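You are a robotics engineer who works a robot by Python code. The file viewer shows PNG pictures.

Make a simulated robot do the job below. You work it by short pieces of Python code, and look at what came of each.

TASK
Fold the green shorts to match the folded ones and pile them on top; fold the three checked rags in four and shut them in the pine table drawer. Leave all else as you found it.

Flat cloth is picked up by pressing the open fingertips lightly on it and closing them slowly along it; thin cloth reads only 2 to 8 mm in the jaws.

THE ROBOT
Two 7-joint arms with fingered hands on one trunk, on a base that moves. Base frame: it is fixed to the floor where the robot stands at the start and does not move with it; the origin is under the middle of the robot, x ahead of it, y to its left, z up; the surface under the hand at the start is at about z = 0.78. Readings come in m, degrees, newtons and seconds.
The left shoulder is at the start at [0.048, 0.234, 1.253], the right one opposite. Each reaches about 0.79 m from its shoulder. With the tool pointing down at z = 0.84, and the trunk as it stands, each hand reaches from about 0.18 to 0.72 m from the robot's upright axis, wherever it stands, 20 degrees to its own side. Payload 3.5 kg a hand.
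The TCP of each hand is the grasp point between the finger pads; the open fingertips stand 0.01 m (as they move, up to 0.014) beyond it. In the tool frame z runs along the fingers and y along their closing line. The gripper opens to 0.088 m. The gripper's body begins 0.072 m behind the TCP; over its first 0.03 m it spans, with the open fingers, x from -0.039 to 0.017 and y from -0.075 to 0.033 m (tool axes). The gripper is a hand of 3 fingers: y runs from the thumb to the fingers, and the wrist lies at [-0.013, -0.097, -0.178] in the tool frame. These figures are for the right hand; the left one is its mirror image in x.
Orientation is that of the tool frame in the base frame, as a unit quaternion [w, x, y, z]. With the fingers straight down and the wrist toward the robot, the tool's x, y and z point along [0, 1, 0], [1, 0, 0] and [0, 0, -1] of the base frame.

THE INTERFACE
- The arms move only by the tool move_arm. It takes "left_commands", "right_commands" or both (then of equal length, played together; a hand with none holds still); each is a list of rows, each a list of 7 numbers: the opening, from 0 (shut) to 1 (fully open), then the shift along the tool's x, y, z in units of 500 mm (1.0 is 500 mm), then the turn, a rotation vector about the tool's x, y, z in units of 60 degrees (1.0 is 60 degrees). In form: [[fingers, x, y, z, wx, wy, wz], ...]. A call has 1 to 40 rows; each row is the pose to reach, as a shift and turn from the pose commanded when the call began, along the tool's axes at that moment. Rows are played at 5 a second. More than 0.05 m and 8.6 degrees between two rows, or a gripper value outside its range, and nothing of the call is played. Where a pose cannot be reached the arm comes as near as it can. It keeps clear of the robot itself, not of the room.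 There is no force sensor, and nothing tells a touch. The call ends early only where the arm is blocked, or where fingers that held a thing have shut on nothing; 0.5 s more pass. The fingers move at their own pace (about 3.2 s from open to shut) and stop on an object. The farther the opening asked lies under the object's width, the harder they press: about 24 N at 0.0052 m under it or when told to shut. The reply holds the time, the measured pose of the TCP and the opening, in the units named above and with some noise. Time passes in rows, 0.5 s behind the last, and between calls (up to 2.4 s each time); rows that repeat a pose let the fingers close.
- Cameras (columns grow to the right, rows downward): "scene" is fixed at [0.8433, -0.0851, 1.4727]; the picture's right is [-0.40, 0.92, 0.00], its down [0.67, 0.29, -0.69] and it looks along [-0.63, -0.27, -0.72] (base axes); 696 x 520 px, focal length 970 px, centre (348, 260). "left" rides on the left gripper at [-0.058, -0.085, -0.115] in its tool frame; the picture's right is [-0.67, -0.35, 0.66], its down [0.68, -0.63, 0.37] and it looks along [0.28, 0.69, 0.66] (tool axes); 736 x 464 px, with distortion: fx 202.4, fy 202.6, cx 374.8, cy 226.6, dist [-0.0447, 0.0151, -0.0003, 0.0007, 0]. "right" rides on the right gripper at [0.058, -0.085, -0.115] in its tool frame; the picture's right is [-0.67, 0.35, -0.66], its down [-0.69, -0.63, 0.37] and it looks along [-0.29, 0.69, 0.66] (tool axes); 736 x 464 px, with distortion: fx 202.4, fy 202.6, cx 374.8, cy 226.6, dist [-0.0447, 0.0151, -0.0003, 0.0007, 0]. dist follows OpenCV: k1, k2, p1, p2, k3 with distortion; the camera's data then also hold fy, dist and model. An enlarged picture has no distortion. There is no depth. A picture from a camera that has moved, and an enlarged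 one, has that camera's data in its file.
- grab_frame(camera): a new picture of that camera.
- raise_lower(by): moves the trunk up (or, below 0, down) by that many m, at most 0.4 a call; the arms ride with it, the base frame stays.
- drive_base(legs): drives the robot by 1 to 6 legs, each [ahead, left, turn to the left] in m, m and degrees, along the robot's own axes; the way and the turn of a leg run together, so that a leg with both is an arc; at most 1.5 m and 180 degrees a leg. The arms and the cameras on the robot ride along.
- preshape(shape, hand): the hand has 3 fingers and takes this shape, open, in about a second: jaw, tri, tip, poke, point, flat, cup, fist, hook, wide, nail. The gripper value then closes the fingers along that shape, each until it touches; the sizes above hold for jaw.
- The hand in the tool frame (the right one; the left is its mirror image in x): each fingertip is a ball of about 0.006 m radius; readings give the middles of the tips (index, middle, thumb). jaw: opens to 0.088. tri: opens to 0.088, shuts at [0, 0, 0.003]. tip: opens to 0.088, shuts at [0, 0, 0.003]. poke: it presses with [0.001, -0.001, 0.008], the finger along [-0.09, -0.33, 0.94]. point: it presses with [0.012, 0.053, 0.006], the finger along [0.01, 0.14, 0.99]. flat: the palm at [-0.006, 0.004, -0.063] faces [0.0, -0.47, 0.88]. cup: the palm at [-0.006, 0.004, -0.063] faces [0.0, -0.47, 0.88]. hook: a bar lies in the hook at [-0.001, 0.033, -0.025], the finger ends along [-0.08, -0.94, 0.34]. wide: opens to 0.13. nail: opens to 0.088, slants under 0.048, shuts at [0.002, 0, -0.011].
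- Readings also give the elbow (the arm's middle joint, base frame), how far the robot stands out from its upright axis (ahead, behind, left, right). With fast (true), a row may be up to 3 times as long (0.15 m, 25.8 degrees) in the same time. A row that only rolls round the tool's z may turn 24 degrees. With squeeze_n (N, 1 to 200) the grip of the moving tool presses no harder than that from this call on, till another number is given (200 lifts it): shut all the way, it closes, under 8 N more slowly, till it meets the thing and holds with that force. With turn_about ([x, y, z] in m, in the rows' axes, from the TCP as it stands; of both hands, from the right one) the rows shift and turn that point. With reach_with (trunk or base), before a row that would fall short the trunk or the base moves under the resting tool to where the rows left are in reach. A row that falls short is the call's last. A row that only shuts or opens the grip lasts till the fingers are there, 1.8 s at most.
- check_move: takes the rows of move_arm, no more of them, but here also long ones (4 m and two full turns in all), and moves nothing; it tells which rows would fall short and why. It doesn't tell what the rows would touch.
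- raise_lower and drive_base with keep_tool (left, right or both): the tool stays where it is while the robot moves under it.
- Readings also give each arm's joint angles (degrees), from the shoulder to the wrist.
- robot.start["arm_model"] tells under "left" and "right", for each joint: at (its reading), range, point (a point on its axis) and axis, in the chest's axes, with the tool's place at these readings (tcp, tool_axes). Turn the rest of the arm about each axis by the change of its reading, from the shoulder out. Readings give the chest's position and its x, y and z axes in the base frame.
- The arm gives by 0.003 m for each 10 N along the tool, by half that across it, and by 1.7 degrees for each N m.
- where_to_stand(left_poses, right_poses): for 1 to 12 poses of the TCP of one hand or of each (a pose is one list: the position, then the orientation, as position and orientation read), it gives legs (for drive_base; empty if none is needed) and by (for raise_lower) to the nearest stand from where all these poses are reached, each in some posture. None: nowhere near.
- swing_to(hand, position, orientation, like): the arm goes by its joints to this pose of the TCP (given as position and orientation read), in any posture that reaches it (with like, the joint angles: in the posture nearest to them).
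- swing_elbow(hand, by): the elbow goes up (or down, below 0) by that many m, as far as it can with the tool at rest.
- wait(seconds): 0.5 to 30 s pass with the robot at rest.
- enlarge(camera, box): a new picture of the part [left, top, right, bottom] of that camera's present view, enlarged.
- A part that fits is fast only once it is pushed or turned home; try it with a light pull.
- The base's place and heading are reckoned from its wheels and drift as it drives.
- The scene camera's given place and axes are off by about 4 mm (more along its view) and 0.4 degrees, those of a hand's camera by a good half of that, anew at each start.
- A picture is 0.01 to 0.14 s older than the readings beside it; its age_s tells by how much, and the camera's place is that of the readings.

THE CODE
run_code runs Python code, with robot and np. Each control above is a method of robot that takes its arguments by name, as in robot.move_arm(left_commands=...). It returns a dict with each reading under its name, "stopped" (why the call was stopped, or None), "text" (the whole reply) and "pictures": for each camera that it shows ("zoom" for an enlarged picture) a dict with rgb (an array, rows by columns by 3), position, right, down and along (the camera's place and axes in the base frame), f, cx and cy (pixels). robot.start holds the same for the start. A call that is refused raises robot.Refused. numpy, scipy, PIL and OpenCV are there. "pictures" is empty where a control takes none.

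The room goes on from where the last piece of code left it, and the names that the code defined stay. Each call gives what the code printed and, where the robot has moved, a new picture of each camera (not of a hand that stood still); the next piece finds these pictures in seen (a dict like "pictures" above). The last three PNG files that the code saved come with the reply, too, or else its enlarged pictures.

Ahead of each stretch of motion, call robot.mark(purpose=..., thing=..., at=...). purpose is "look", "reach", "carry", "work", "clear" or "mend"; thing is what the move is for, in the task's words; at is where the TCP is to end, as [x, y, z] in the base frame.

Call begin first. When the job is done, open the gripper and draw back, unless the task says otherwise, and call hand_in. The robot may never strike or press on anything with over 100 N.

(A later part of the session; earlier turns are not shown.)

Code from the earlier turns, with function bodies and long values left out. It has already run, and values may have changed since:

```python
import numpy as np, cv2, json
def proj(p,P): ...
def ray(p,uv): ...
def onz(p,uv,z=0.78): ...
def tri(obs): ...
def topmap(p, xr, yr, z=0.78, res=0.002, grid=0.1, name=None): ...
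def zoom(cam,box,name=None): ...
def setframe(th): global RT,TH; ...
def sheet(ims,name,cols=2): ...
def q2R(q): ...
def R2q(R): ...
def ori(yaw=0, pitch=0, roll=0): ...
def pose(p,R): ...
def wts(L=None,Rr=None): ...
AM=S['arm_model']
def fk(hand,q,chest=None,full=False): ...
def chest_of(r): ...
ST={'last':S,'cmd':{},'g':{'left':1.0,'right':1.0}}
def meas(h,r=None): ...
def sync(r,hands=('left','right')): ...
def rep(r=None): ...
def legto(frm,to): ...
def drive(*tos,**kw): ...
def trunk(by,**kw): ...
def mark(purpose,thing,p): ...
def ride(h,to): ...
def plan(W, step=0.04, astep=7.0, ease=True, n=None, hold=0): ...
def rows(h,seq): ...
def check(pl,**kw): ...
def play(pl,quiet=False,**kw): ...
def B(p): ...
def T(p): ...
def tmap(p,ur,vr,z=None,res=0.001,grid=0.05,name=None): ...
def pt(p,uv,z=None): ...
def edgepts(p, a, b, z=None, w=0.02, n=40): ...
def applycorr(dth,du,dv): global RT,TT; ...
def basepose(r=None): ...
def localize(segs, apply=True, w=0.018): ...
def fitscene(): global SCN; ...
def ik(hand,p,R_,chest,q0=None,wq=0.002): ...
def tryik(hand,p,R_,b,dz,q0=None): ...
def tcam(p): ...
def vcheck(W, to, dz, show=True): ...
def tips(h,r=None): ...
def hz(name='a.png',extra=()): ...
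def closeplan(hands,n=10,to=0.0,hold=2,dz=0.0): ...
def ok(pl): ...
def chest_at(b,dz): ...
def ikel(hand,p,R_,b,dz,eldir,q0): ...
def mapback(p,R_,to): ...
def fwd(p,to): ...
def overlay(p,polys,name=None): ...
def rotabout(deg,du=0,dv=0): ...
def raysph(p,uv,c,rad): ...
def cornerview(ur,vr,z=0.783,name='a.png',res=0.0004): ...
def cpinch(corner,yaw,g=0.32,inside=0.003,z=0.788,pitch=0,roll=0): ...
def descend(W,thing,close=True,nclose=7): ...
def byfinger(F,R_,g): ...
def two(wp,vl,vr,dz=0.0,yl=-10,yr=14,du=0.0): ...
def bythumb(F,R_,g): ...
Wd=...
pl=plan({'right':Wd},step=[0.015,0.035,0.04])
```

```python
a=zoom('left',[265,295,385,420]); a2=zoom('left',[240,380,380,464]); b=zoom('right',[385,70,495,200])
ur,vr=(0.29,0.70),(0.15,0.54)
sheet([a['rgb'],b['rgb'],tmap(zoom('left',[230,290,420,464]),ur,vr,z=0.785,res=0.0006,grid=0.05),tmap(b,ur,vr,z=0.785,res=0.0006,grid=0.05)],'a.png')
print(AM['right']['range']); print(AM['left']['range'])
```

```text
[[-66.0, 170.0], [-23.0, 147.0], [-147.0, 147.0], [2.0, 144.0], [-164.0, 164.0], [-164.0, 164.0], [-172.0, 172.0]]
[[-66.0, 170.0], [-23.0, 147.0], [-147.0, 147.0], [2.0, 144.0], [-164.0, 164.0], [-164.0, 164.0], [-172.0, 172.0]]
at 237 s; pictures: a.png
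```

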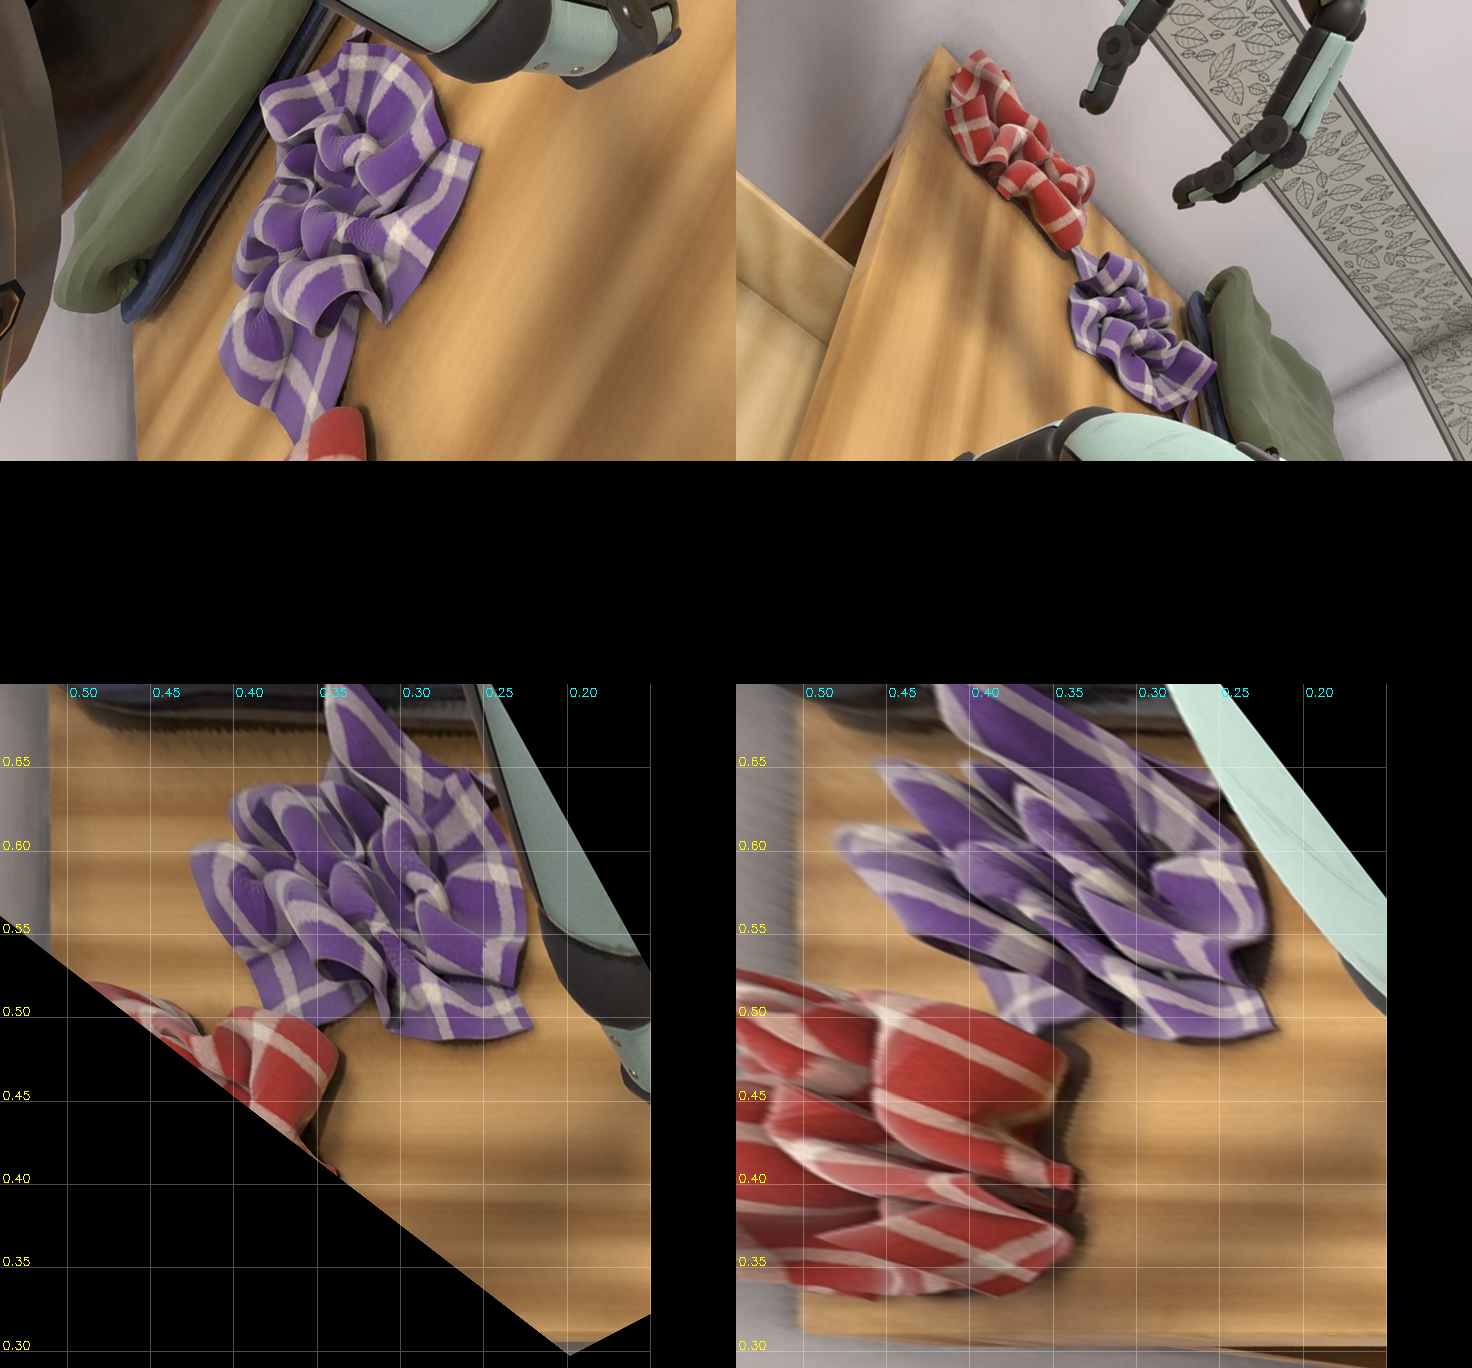

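```python
Rp=ori(-12,-6)
Wp=[((0.43,0.19,0.88),ori(-18,0),0.5),byfinger((0.503,0.238,0.83),Rp,0.5)]
pl=plan({'left':Wp},step=0.04)
full=plan({'left':Wp+[byfinger((0.505,0.24,0.783),Rp,0.5),byfinger((0.49,0.16,0.783),Rp,0.5),byfinger((0.44,0.06,0.783),Rp,0.5),byfinger((0.335,-0.05,0.783),Rp,0.5)]},step=0.04)
print(ok(full))
if check(pl):
    mark('reach','purple checked rag',Wp[-1][0]); r=play(pl); print(tips('left'))
    a=zoom('left',[280,200,500,420]); b=zoom('right',[385,70,495,200]); ur,vr=(0.44,0.68),(0.17,0.43)
    sheet([a['rgb'],b['rgb'],tmap(a,ur,vr,z=0.782,res=0.0004,grid=0.02),tmap(b,ur,vr,z=0.782,res=0.0004,grid=0.02)],'a.png')
```

```text
OK
8 rows: every row is in reach
t 239.8 stopped None base [-0.167 -0.116  8.172] trunk [-0.11, 0.344] out [0.75, 0.26, 0.49, 0.55]
  left [0.4761 0.2427 0.8361] err mm [ 0.1 -1.   0.2] deg 0.4 w 0.0432 elbow [0.125 0.358 1.019] q [88.9, 64.5, -62.6, 76.7, 102.3, -72.2, 32.6]
  right [ 0.3007 -0.1895  0.869 ] err mm [ 0.7  0.5 -1. ] deg 0.2 w 0.0523 elbow [ 0.194 -0.551  0.979] q [65.3, 72.7, -33.3, 127.3, 116.2, -79.1, 23.3]
   ["left joints allow a turn about the tool's z of: [60.0, -120.0]"]
[[0.50185231 0.23211321 0.83000249]
 [0.50564052 0.24582078 0.83072498]
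 [0.44809641 0.24976382 0.83692558]]
at 240 s; pictures: scene, left, a.png
```

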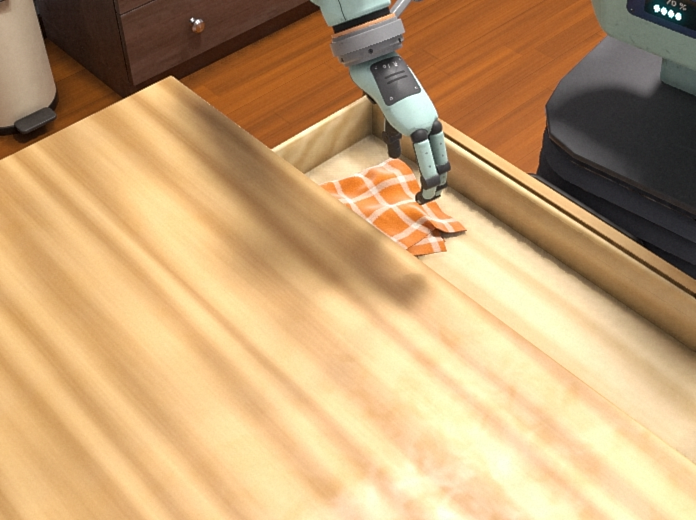

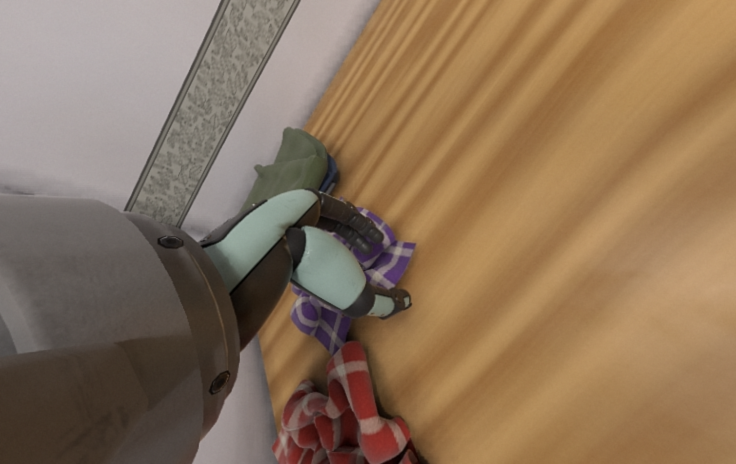

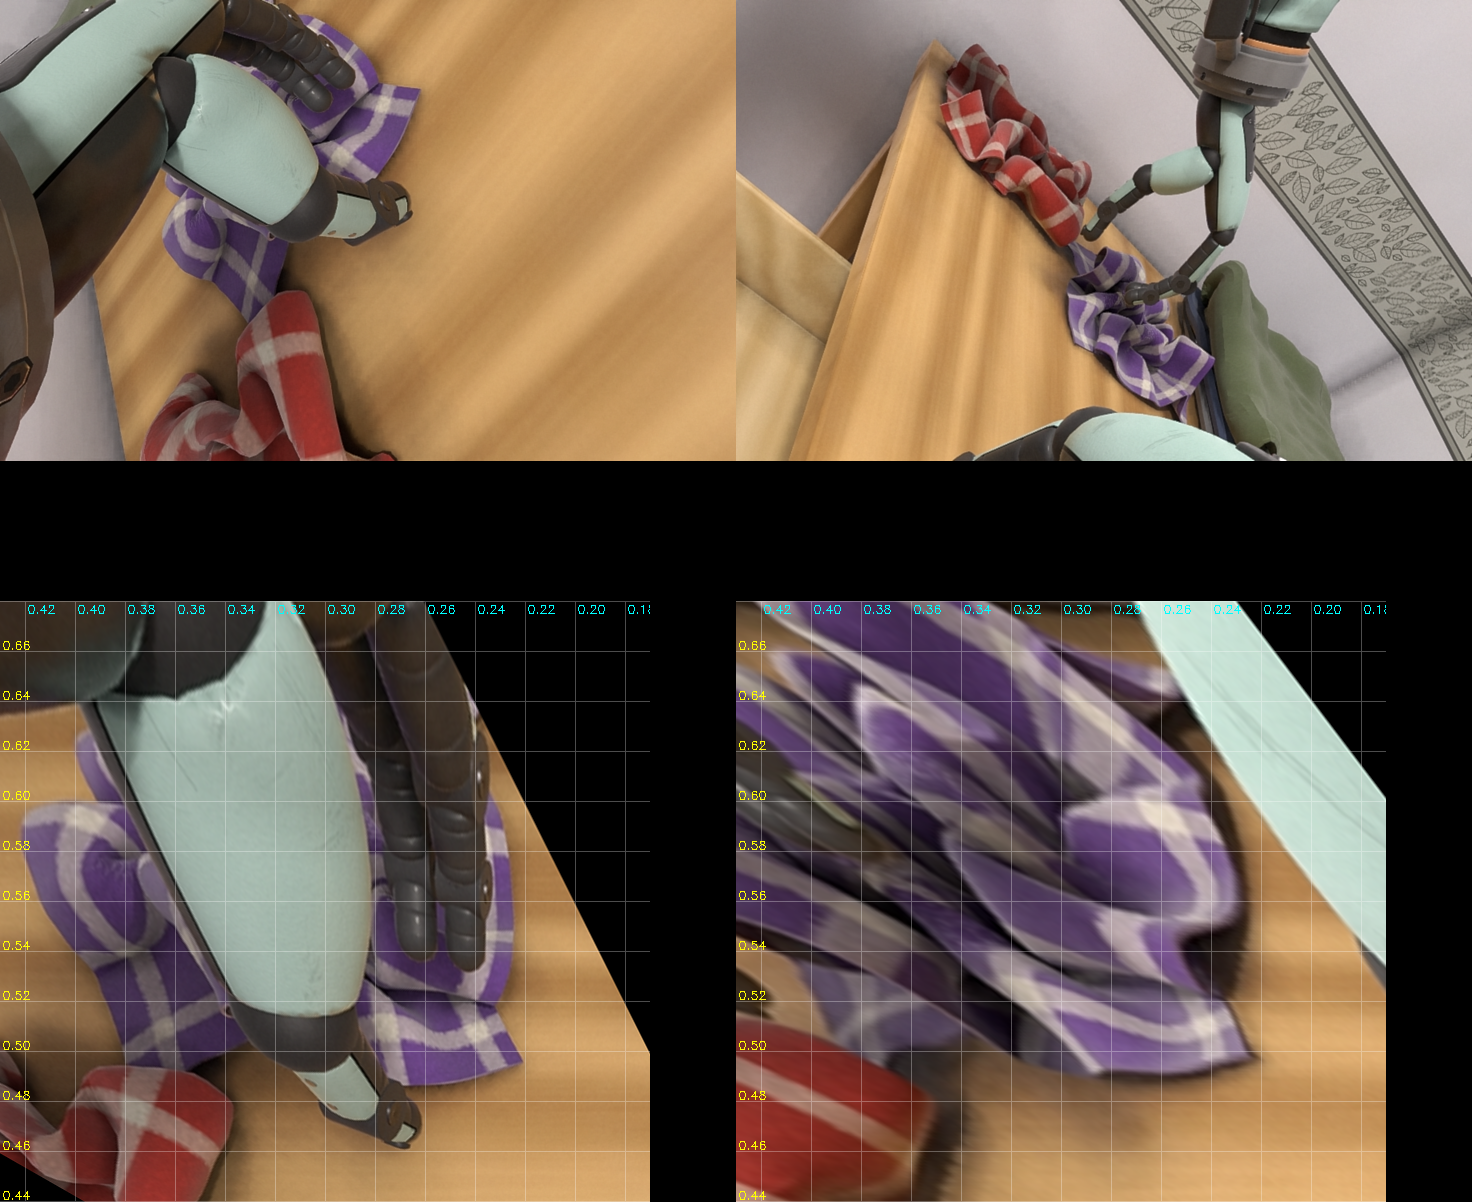

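```python
Rp=ori(-10,-3.5)
F0=np.array([0.502,0.243,0.7835])
pl=plan({'left':[byfinger(F0+[-0.003,0,0.018],Rp,0.5),byfinger(F0,Rp,0.5)]},step=[0.02,0.01])
mark('reach','purple checked rag',pl['left'][-1][0]); r=play(pl); print(tips('left'))
ez=meas('left')[0][2]-ST['cmd']['left'][0][2]
if not r['stopped'] and 0.0012<ez<0.005:
    Wd=[byfinger((0.492,0.17,0.7837),Rp,0.5),byfinger((0.44,0.07,0.7837),ori(-14,-3.5),0.5),byfinger((0.333,-0.04,0.7837),ori(-16,-3.5),0.5)]
    pl=plan({'left':Wd},step=0.022)
    if check(pl):
        mark('work','purple checked rag',Wd[-1][0]); r=play(pl); print(tips('left'))
a=zoom('left',[200,200,500,464]); b=zoom('right',[300,60,500,260]); ur,vr=(0.28,0.64),(-0.10,0.42)
sheet([a['rgb'],b['rgb'],tmap(a,ur,vr,z=0.783,res=0.0007),tmap(robot.grab_frame(camera='scene')['pictures']['scene'],ur,vr,z=0.783,res=0.0007)],'a.png')
```

```text
t 241.4 stopped None base [-0.167 -0.116  8.272] trunk [-0.11, 0.344] out [0.75, 0.26, 0.5, 0.55]
  left [0.4747 0.2468 0.7906] err mm [ 0.  -1.   2.4] deg 0.3 w 0.043 elbow [0.116 0.364 0.996] q [82.8, 64.4, -62.7, 79.0, 93.7, -63.1, 34.2]
  right [ 0.3007 -0.1897  0.8689] err mm [ 0.7  0.3 -1.1] deg 0.2 w 0.0523 elbow [ 0.195 -0.55   0.978] q [65.3, 72.6, -33.4, 127.0, 116.2, -79.1, 23.1]
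   ["left joints allow a turn about the tool's z of: [60.0, -120.0]"]
[[0.50048332 0.23745285 0.78580981]
 [0.50296809 0.25123077 0.78573948]
 [0.4463996  0.25280997 0.78997883]]
17 rows: every row is in reach
t 245.3 stopped None base [-0.167 -0.116  8.172] trunk [-0.11, 0.344] out [0.54, 0.26, 0.4, 0.55]
  left [ 0.3068 -0.0333  0.7919] err mm [ 0.4 -0.9  3.5] deg 0.7 w 0.0442 elbow [0.181 0.286 0.996] q [93.1, 47.0, -74.9, 123.1, 76.7, -92.6, 103.9]
  right [ 0.3008 -0.1899  0.869 ] err mm [ 0.8  0.1 -1. ] deg 0.2 w 0.0523 elbow [ 0.195 -0.55   0.979] q [65.2, 72.5, -33.4, 127.0, 116.1, -79.1, 23.0]
   ["left joints allow a turn about the tool's z of: [140.0, -50.0]"]
[[ 0.33259848 -0.04523998  0.78593598]
 [ 0.33635387 -0.03155256  0.7875113 ]
 [ 0.27921744 -0.0245064   0.79107635]]
at 245 s; pictures: scene, left, a.png
```

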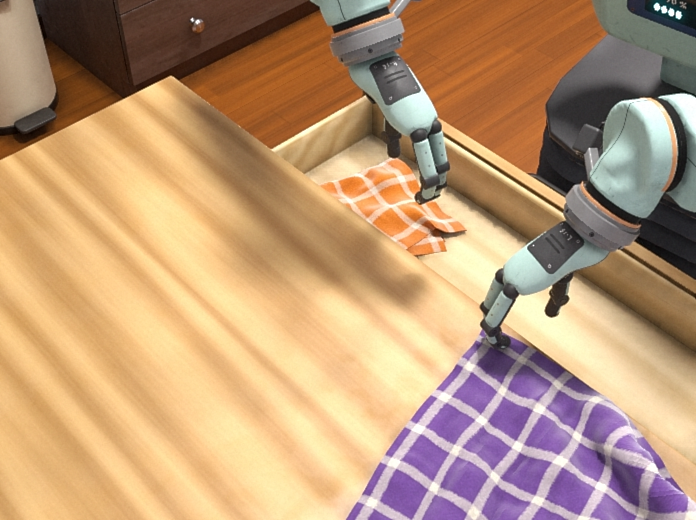

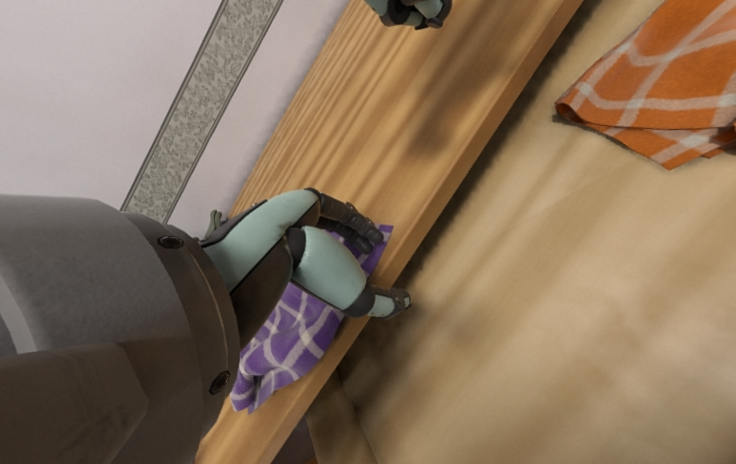

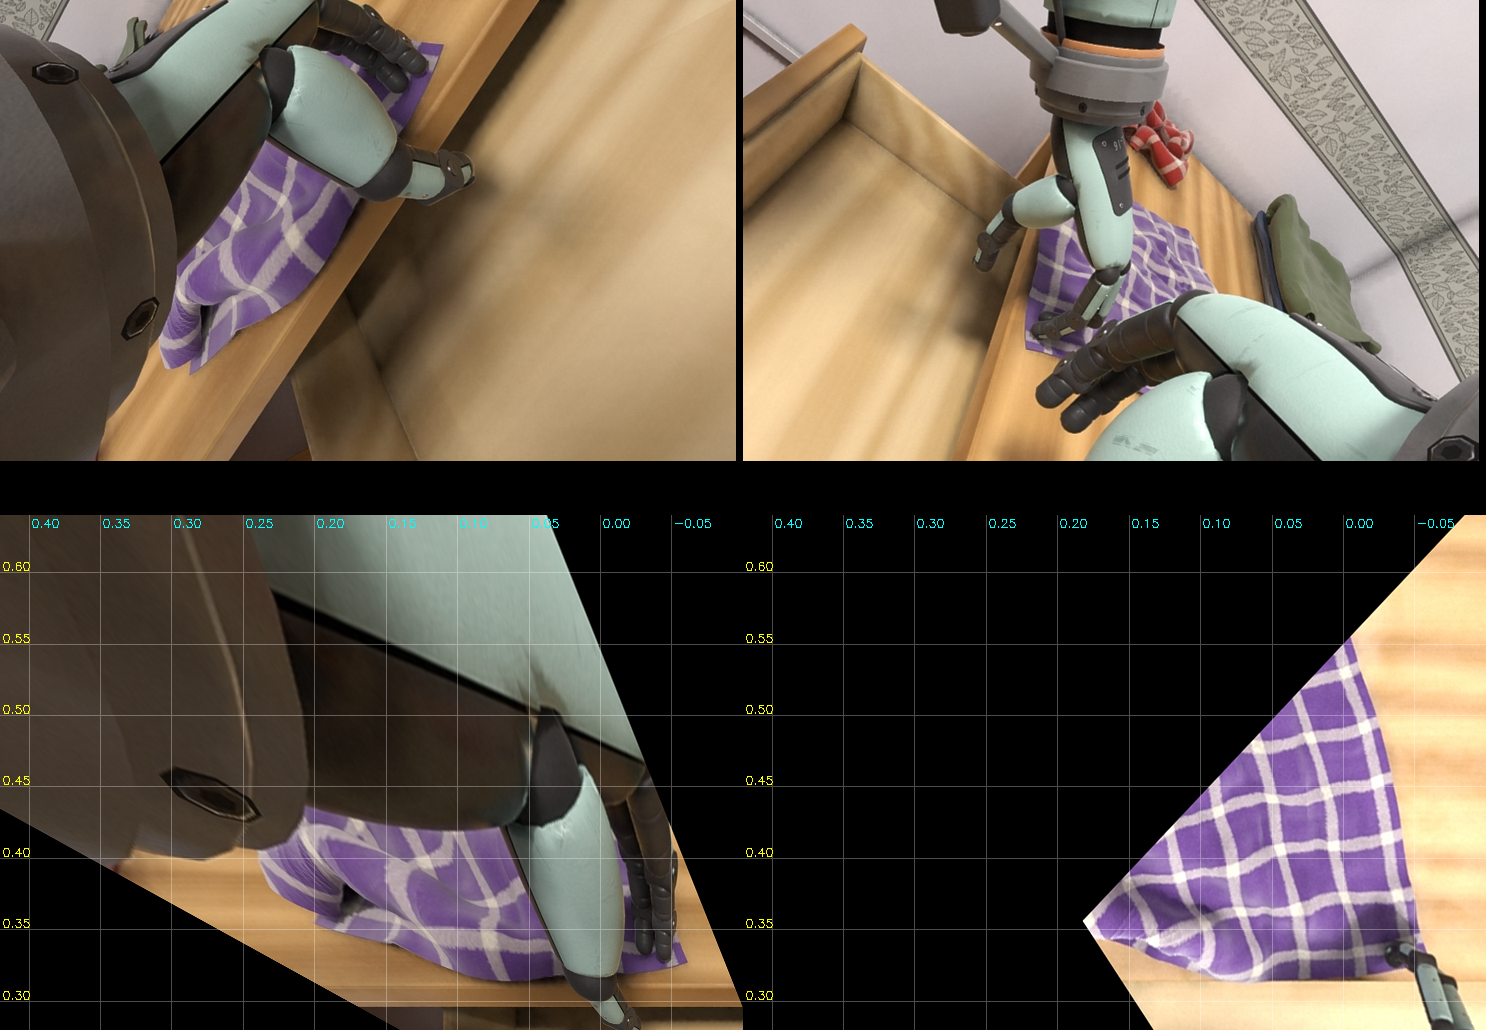

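```python
b=basepose(); qr=np.array(ST['last']['right_joint angles']); ql=np.array(ST['last']['left_joint angles'])
for v,yaw in ((-0.045,10),(-0.11,5),(-0.14,0)):
    w=byfinger((0.302,v,0.788),ori(yaw,40),0.66); print('R',v,yaw)
    for el in ([0,-1,0],[0,-1,1],[0,-1,-0.6]): ikel('right',w[0],w[1],b,-0.2,el,qr)
for v,yaw in ((0.18,-10),(0.11,-8)):
    w=byfinger((0.302,v,0.788),ori(yaw,40),0.66); print('L',v,yaw)
    for el in ([0,1,0],[0,1,1],[0,1,-0.6]): ikel('left',w[0],w[1],b,-0.2,el,ql)
for v in (0.0,-0.08):
    ikel('right',np.array([0.52,v,0.80]),ori(12,0),b,-0.2,[0,-1,0],qr)
    ikel('left',np.array([0.52,v+0.23,0.80]),ori(-10,0),b,-0.2,[0,1,0],ql)
```

```text
R -0.045 10
right err 0.000 q [  46.   20.  -70.  127.   -2. -122.  112.] sh [-0.02 -0.34  1.01] elbow [ 0.142 -0.365  0.759] wrist [ 0.09 -0.1   0.84] ext 0.316
right err 0.000 q [  76.   26.  -92.  127.   48. -160.  169.] sh [-0.01 -0.33  1.02] elbow [ 0.249 -0.334  0.866] wrist [ 0.09 -0.1   0.84] ext 0.314
right err 0.000 q [  33.   14.  -61.  126.  -18. -105.   93.] sh [-0.02 -0.34  1.01] elbow [ 0.075 -0.358  0.726] wrist [ 0.09 -0.1   0.84] ext 0.317
R -0.11 5
right err 0.000 q [  42.   29.  -70.  134.   -1. -128.  117.] sh [-0.02 -0.34  1.01] elbow [ 0.134 -0.414  0.764] wrist [ 0.09 -0.14  0.84] ext 0.281
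right err 0.000 q [  64.   34.  -87.  135.   39. -161.  162.] sh [-0.01 -0.33  1.02] elbow [ 0.221 -0.396  0.836] wrist [ 0.09 -0.14  0.84] ext 0.279
right err 0.000 q [  30.   23.  -60.  134.  -17. -110.   97.] sh [-0.02 -0.34  1.01] elbow [ 0.068 -0.406  0.732] wrist [ 0.09 -0.14  0.84] ext 0.282
R -0.14 0
right err 0.000 q [  41.   31.  -70.  136.    2. -135.  123.] sh [-0.02 -0.34  1.01] elbow [ 0.131 -0.426  0.766] wrist [ 0.08 -0.15  0.84] ext 0.273
right err 0.000 q [  56.   35.  -82.  137.   32. -161.  156.] sh [-0.01 -0.34  1.02] elbow [ 0.193 -0.418  0.811] wrist [ 0.08 -0.15  0.84] ext 0.271
right err 0.000 q [  29.   25.  -60.  136.  -16. -116.  101.] sh [-0.02 -0.34  1.01] elbow [ 0.065 -0.418  0.734] wrist [ 0.08 -0.15  0.84] ext 0.274
L 0.18 -10
left err 0.000 q [ 34.  88. -59. 138. -27. -56. 128.] sh [-0.09  0.14  1.01] elbow [-0.056  0.435  0.98 ] wrist [0.09 0.23 0.84] ext 0.265
left err 0.000 q [ 104.   82. -142.  137.  -25.  -84.  162.] sh [-0.07  0.13  1.03] elbow [0.057 0.401 1.071] wrist [0.09 0.23 0.84] ext 0.268
left err 0.000 q [  4.  66. -18. 136. -10. -38.  84.] sh [-0.1   0.14  1.01] elbow [-0.138  0.402  0.874] wrist [0.09 0.23 0.84] ext 0.272
L 0.11 -8
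left err 0.001 q [ 21.  61. -40. 141. -11. -62.  93.] sh [-0.09  0.14  1.01] elbow [-0.076  0.388  0.845] wrist [0.09 0.15 0.84] ext 0.251
left err 0.002 q [ 25.  65. -45. 141. -12. -65.  99.] sh [-0.09  0.14  1.01] elbow [-0.061  0.397  0.862] wrist [0.09 0.15 0.84] ext 0.251
left err 0.000 q [ 17.  57. -35. 141.  -9. -60.  86.] sh [-0.1   0.14  1.01] elbow [-0.09   0.378  0.83 ] wrist [0.09 0.15 0.84] ext 0.251
right err 0.000 q [ 99.  25. -72.  63.  75. -80.  85.] sh [-0.01 -0.33  1.03] elbow [ 0.289 -0.283  0.994] wrist [ 0.43 -0.03  0.98] ext 0.531
left err 0.000 q [ 89.  58. -69.  67.  95. -57.  29.] sh [-0.08  0.13  1.02] elbow [0.15  0.333 1.003] wrist [0.43 0.26 0.98] ext 0.520
right err 0.000 q [ 95.  39. -71.  79.  75. -80.  85.] sh [-0.01 -0.33  1.03] elbow [ 0.29  -0.364  0.993] wrist [ 0.43 -0.11  0.98] ext 0.490
left err 0.000 q [ 92.  52. -71.  73.  87. -61.  45.] sh [-0.08  0.13  1.02] elbow [0.171 0.307 1.002] wrist [0.43 0.18 0.98] ext 0.507
at 245 s; pictures: none, as the robot has not moved
```

```python
mark('clear','purple checked rag',meas('left')[0]+[0,0,0.1])
r=trunk(0.1)
a=zoom('left',[200,200,500,464]); b=zoom('right',[300,100,520,320]); ur,vr=(0.28,0.68),(-0.10,0.32)
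sheet([a['rgb'],b['rgb'],tmap(a,ur,vr,z=0.783,res=0.0007),tmap(b,ur,vr,z=0.783,res=0.0007)],'a.png')
```

```text
t 247.0 stopped None base [-0.167 -0.116  8.172] trunk [-0.21, 0.244] out [0.54, 0.26, 0.4, 0.54]
  left [ 0.3061 -0.0331  0.8871] err mm [0. 0. 0.] deg 0.0 w 0.0437 elbow [0.135 0.276 1.091] q [81.0, 42.4, -72.9, 112.4, 74.0, -85.9, 91.7]
  right [ 0.3019 -0.1906  0.9674] err mm [0. 0. 0.] deg 0.0 w 0.0523 elbow [ 0.166 -0.543  1.11 ] q [66.0, 69.3, -47.3, 116.7, 115.7, -72.3, 13.2]
at 247 s; pictures: scene, right, left, a.png
```

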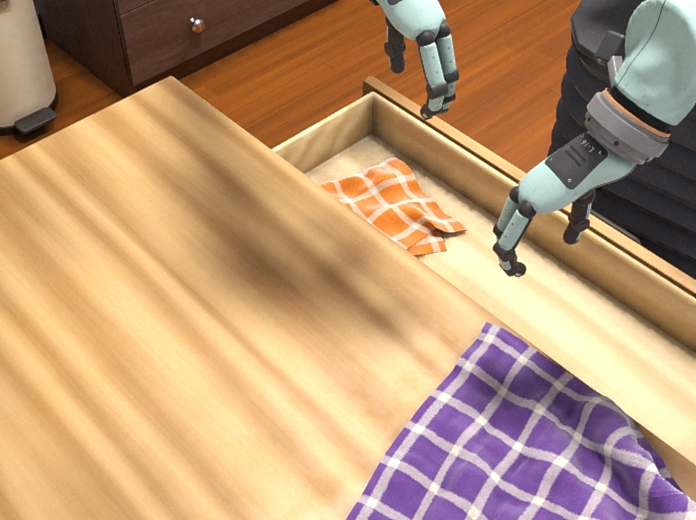

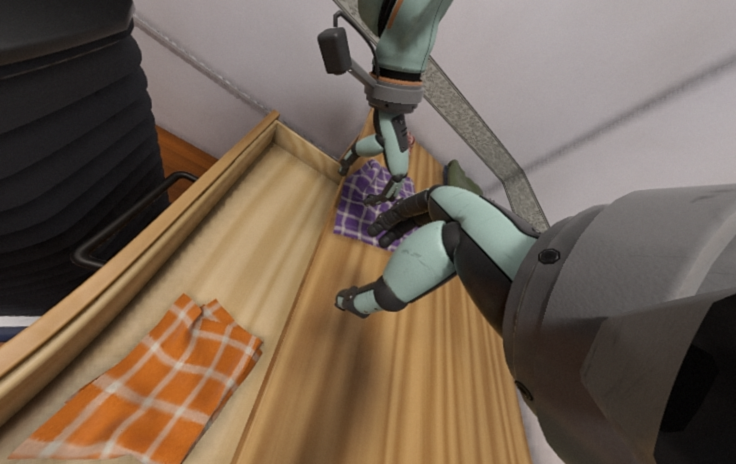

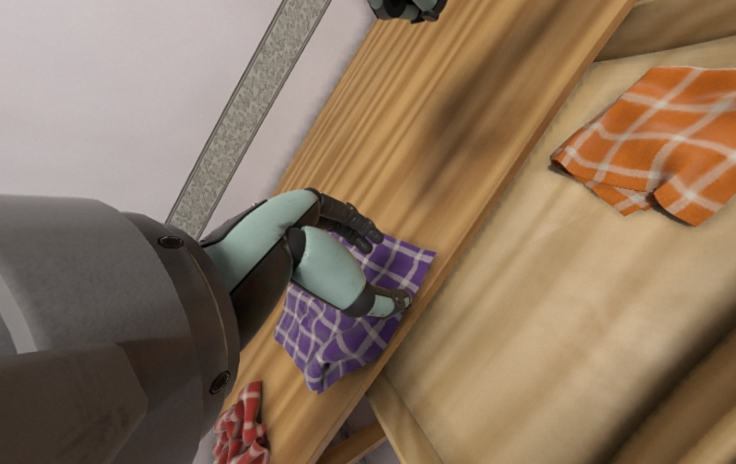

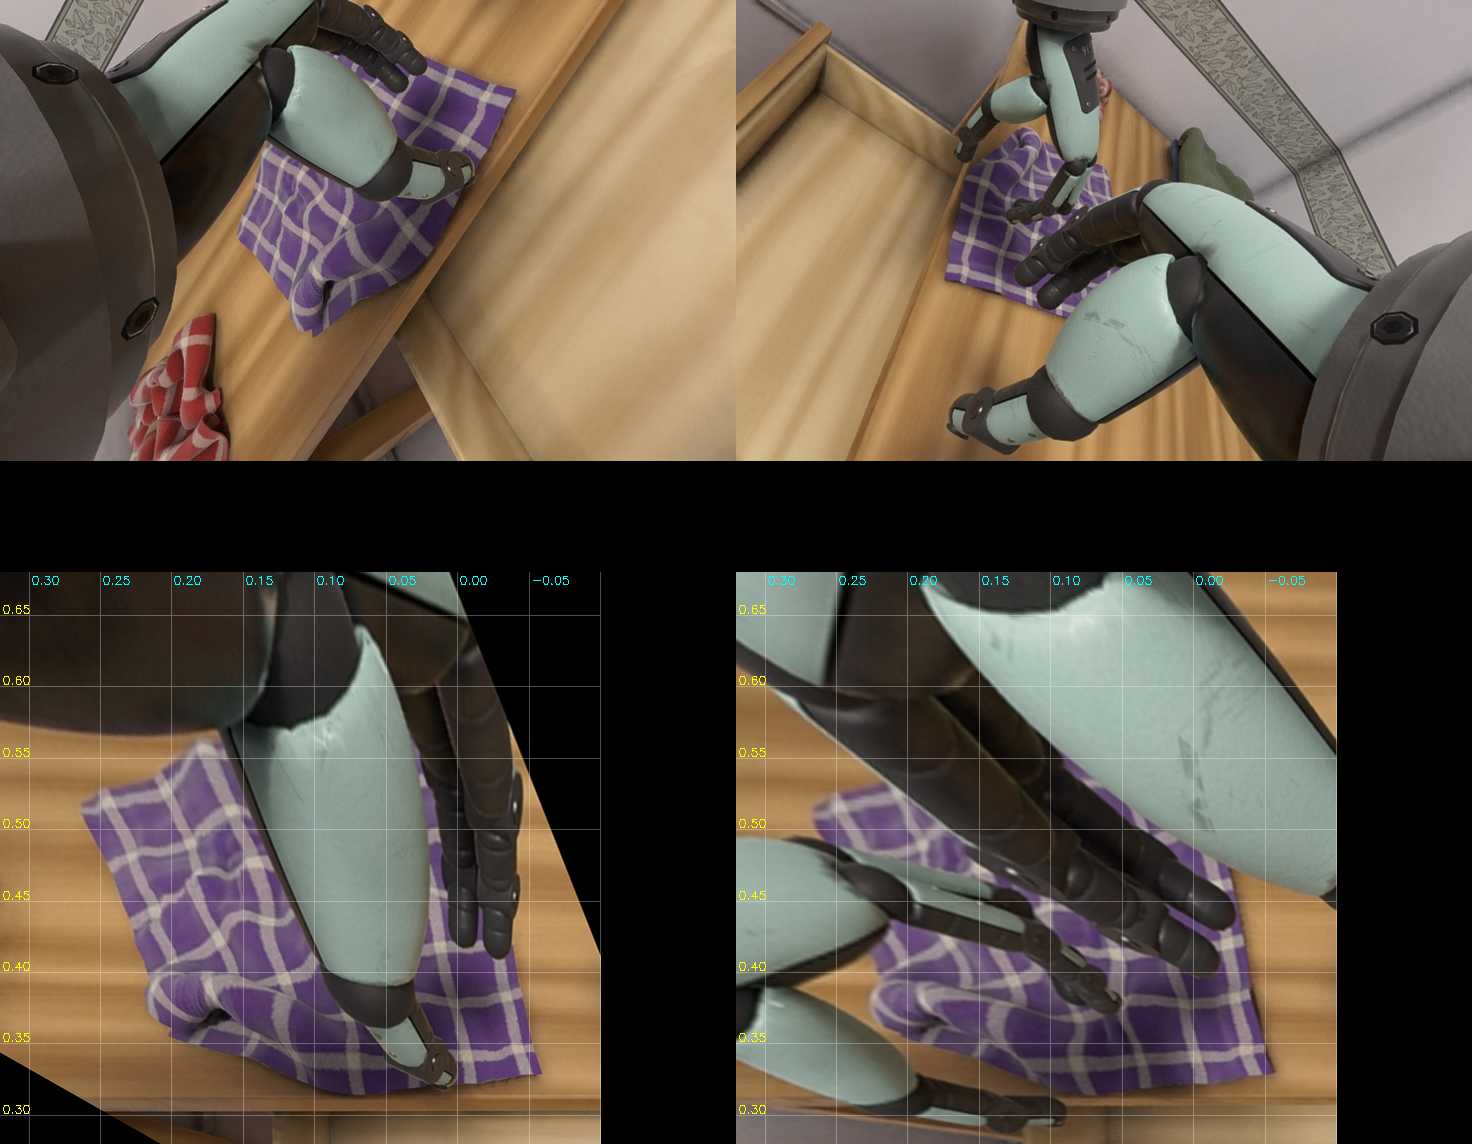

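```python
RL=ori(-16,32); RR=ori(14,36)
WL=[((0.315,0.10,0.885),ori(-16,12),0.7),byfinger((0.352,0.178,0.835),RL,0.95)]
WR=[((0.305,-0.14,0.92),ori(45,15),0.66),byfinger((0.345,-0.037,0.835),RR,0.66)]
pl=plan({'left':WL,'right':WR},step=0.04,astep=8)
full=plan({'left':WL+[byfinger((0.364,0.178,0.783),RL,0.95),byfinger((0.303,0.185,0.783),ori(-16,40),0.66)],'right':WR+[byfinger((0.345,-0.037,0.783),RR,0.66),byfinger((0.303,-0.037,0.783),ori(14,40),0.66)]},step=0.04,astep=8)
print(ok(full))
if check(pl):
    mark('reach','purple checked rag',WR[-1][0]); r=play(pl); print(tips('left'),tips('right'))
    a=zoom('left',[320,170,480,330]); b=zoom('right',[270,170,430,330])
    ms=[]
    for q,h,vr in ((a,'left',(0.11,0.25)),(b,'right',(-0.10,0.04))):
        m=tmap(q,(0.29,0.42),vr,z=0.782,res=0.00025,grid=0.02); ms.append(m)
    sheet([a['rgb'],b['rgb']]+ms,'a.png')
```

```text
OK
11 rows: every row is in reach
t 250.3 stopped None base [-0.167 -0.116  8.172] trunk [-0.21, 0.244] out [0.57, 0.26, 0.58, 0.36]
  left [0.3097 0.1912 0.8135] err mm [-1.8  1.6  1.3] deg 0.3 w 0.0816 elbow [-0.084  0.402  1.008] q [26.4, 67.6, -46.3, 113.3, -9.0, -26.2, 88.0]
  right [ 0.3152 -0.0429  0.8192] err mm [-0.6  1.4  2.4] deg 0.4 w 0.0578 elbow [ 0.098 -0.385  0.878] q [36.9, 21.1, -61.4, 109.5, -8.6, -89.6, 100.1]
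   ["left joints allow a turn about the tool's z of: [270.0, -130.0]", "right joints allow a turn about the tool's z of: [50.0, -160.0]"]
[[0.3472227  0.17602376 0.83364829]
 [0.35339728 0.18883942 0.83644178]
 [0.27153317 0.20175101 0.78682839]] [[ 0.34318472 -0.02886278  0.83643756]
 [ 0.34617662 -0.04481529  0.83757588]
 [ 0.28755294 -0.05019128  0.79625733]]
at 250 s; pictures: scene, right, left, a.png
```

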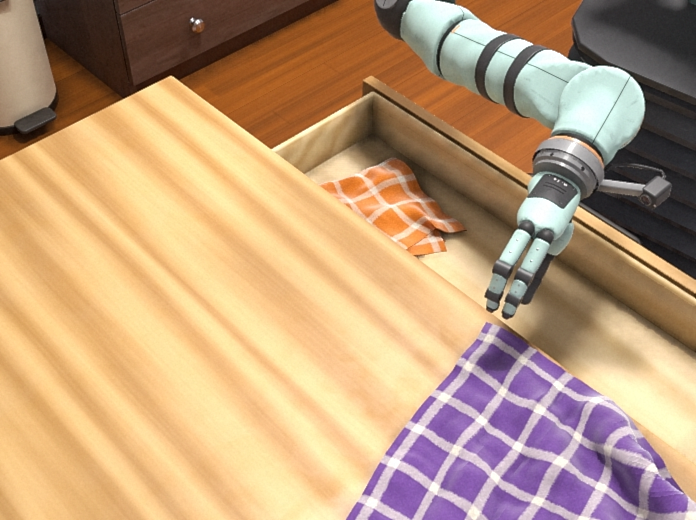

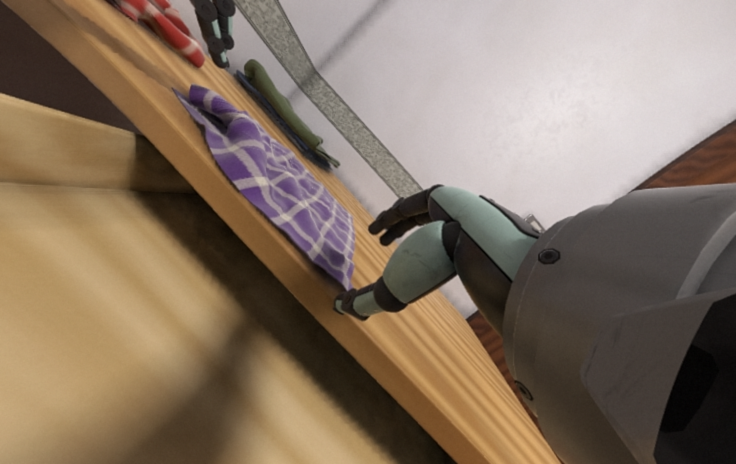

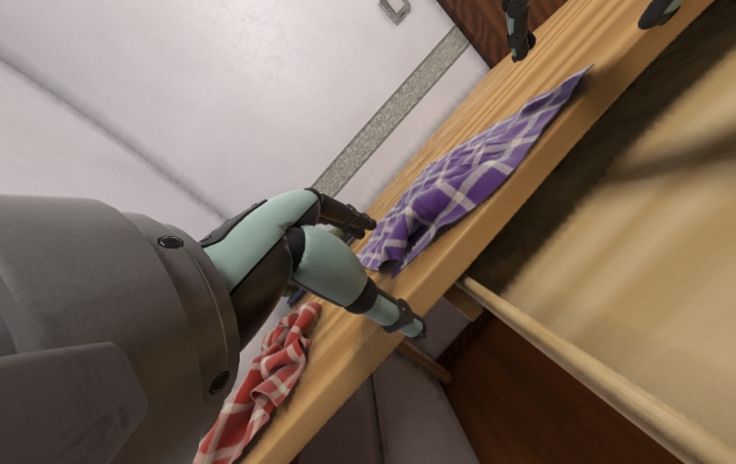

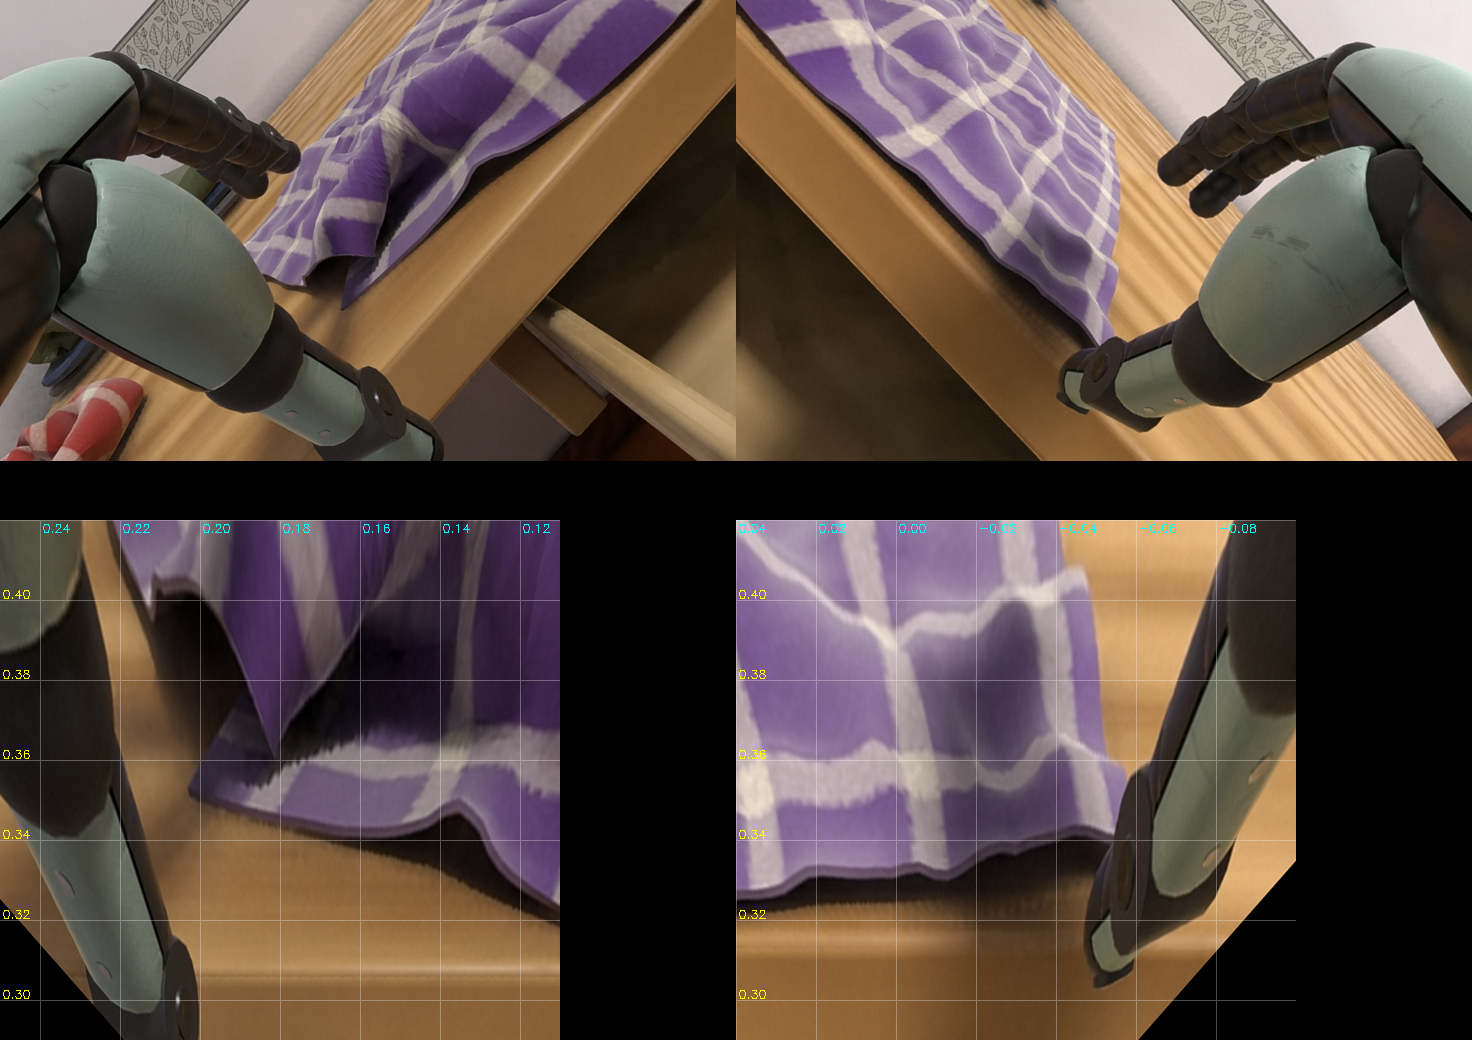

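```python
FL=np.array([0.3505,0.166,0.783]); FR=np.array([0.346,-0.036,0.7815])
RL=ori(-16,32,-4)
WL=[byfinger(FL+[-0.008,0,0.018],RL,0.9),byfinger(FL,RL,0.9)]
WR=[byfinger(FR+[0,0,0.018],RR,0.66),byfinger(FR,RR,0.66)]
pl=plan({'left':WL,'right':WR},step=[0.02,0.01])
if check(pl):
    mark('reach','purple checked rag',WR[-1][0]); r=play(pl); print(tips('left'),tips('right'))
    if not r['stopped'] and tips('left')[:2,2].min()<0.788:
        Wd=[byfinger((0.318,0.172,0.783),RL,0.8)]
        pl=plan({'left':Wd},step=0.012); mark('work','purple checked rag',Wd[-1][0]); r=play(pl); print(tips('left'))
    a=zoom('left',[310,160,470,320]); b=zoom('right',[290,160,450,320]); c=zoom('right',[140,40,290,190]); d=zoom('scene',[440,280,696,520])
    sheet([a['rgb'],b['rgb'],c['rgb'],d['rgb']],'a.png')
```

```text
6 rows: every row is in reach
t 252.0 stopped None base [-0.167 -0.116  8.172] trunk [-0.21, 0.244] out [0.57, 0.26, 0.56, 0.36]
  left [0.3093 0.1784 0.7644] err mm [-2.5  1.1  3. ] deg 0.4 w 0.0804 elbow [-0.09   0.379  0.965] q [22.5, 59.0, -44.2, 104.1, -17.7, -16.4, 85.9]
  right [ 0.3156 -0.0418  0.7673] err mm [-1.2  1.5  4. ] deg 0.6 w 0.0595 elbow [ 0.091 -0.383  0.874] q [36.0, 20.5, -65.7, 100.2, -16.2, -83.2, 106.8]
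   ["left joints allow a turn about the tool's z of: [260.0, -130.0]", "right joints allow a turn about the tool's z of: [50.0, -170.0]"]
[[0.34647486 0.16211429 0.78654702]
 [0.35193252 0.17521243 0.78697429]
 [0.27301311 0.18840763 0.73811219]] [[ 0.34504351 -0.02912396  0.78653328]
 [ 0.34893415 -0.0436115   0.78680512]
 [ 0.28814591 -0.0490729   0.74414362]]
t 253.3 stopped None base [-0.167 -0.116  8.172] trunk [-0.21, 0.244] out [0.54, 0.26, 0.57, 0.36]
  left [0.2812 0.1832 0.7667] err mm [-1.8  0.9  3. ] deg 0.4 w 0.072 elbow [-0.117  0.385  0.968] q [16.2, 60.8, -40.4, 108.8, -19.4, -16.6, 85.8]
  right [ 0.3161 -0.0417  0.7681] err mm [-0.7  1.6  4.8] deg 0.7 w 0.0588 elbow [ 0.092 -0.383  0.874] q [36.0, 20.5, -65.6, 100.3, -16.3, -83.2, 106.8]
   ["left joints allow a turn about the tool's z of: [250.0, -120.0]"]
[[0.31524241 0.16802522 0.78724939]
 [0.32061404 0.18086693 0.7863856 ]
 [0.25077245 0.19201295 0.7422905 ]]
at 253 s; pictures: scene, right, left, a.png
```

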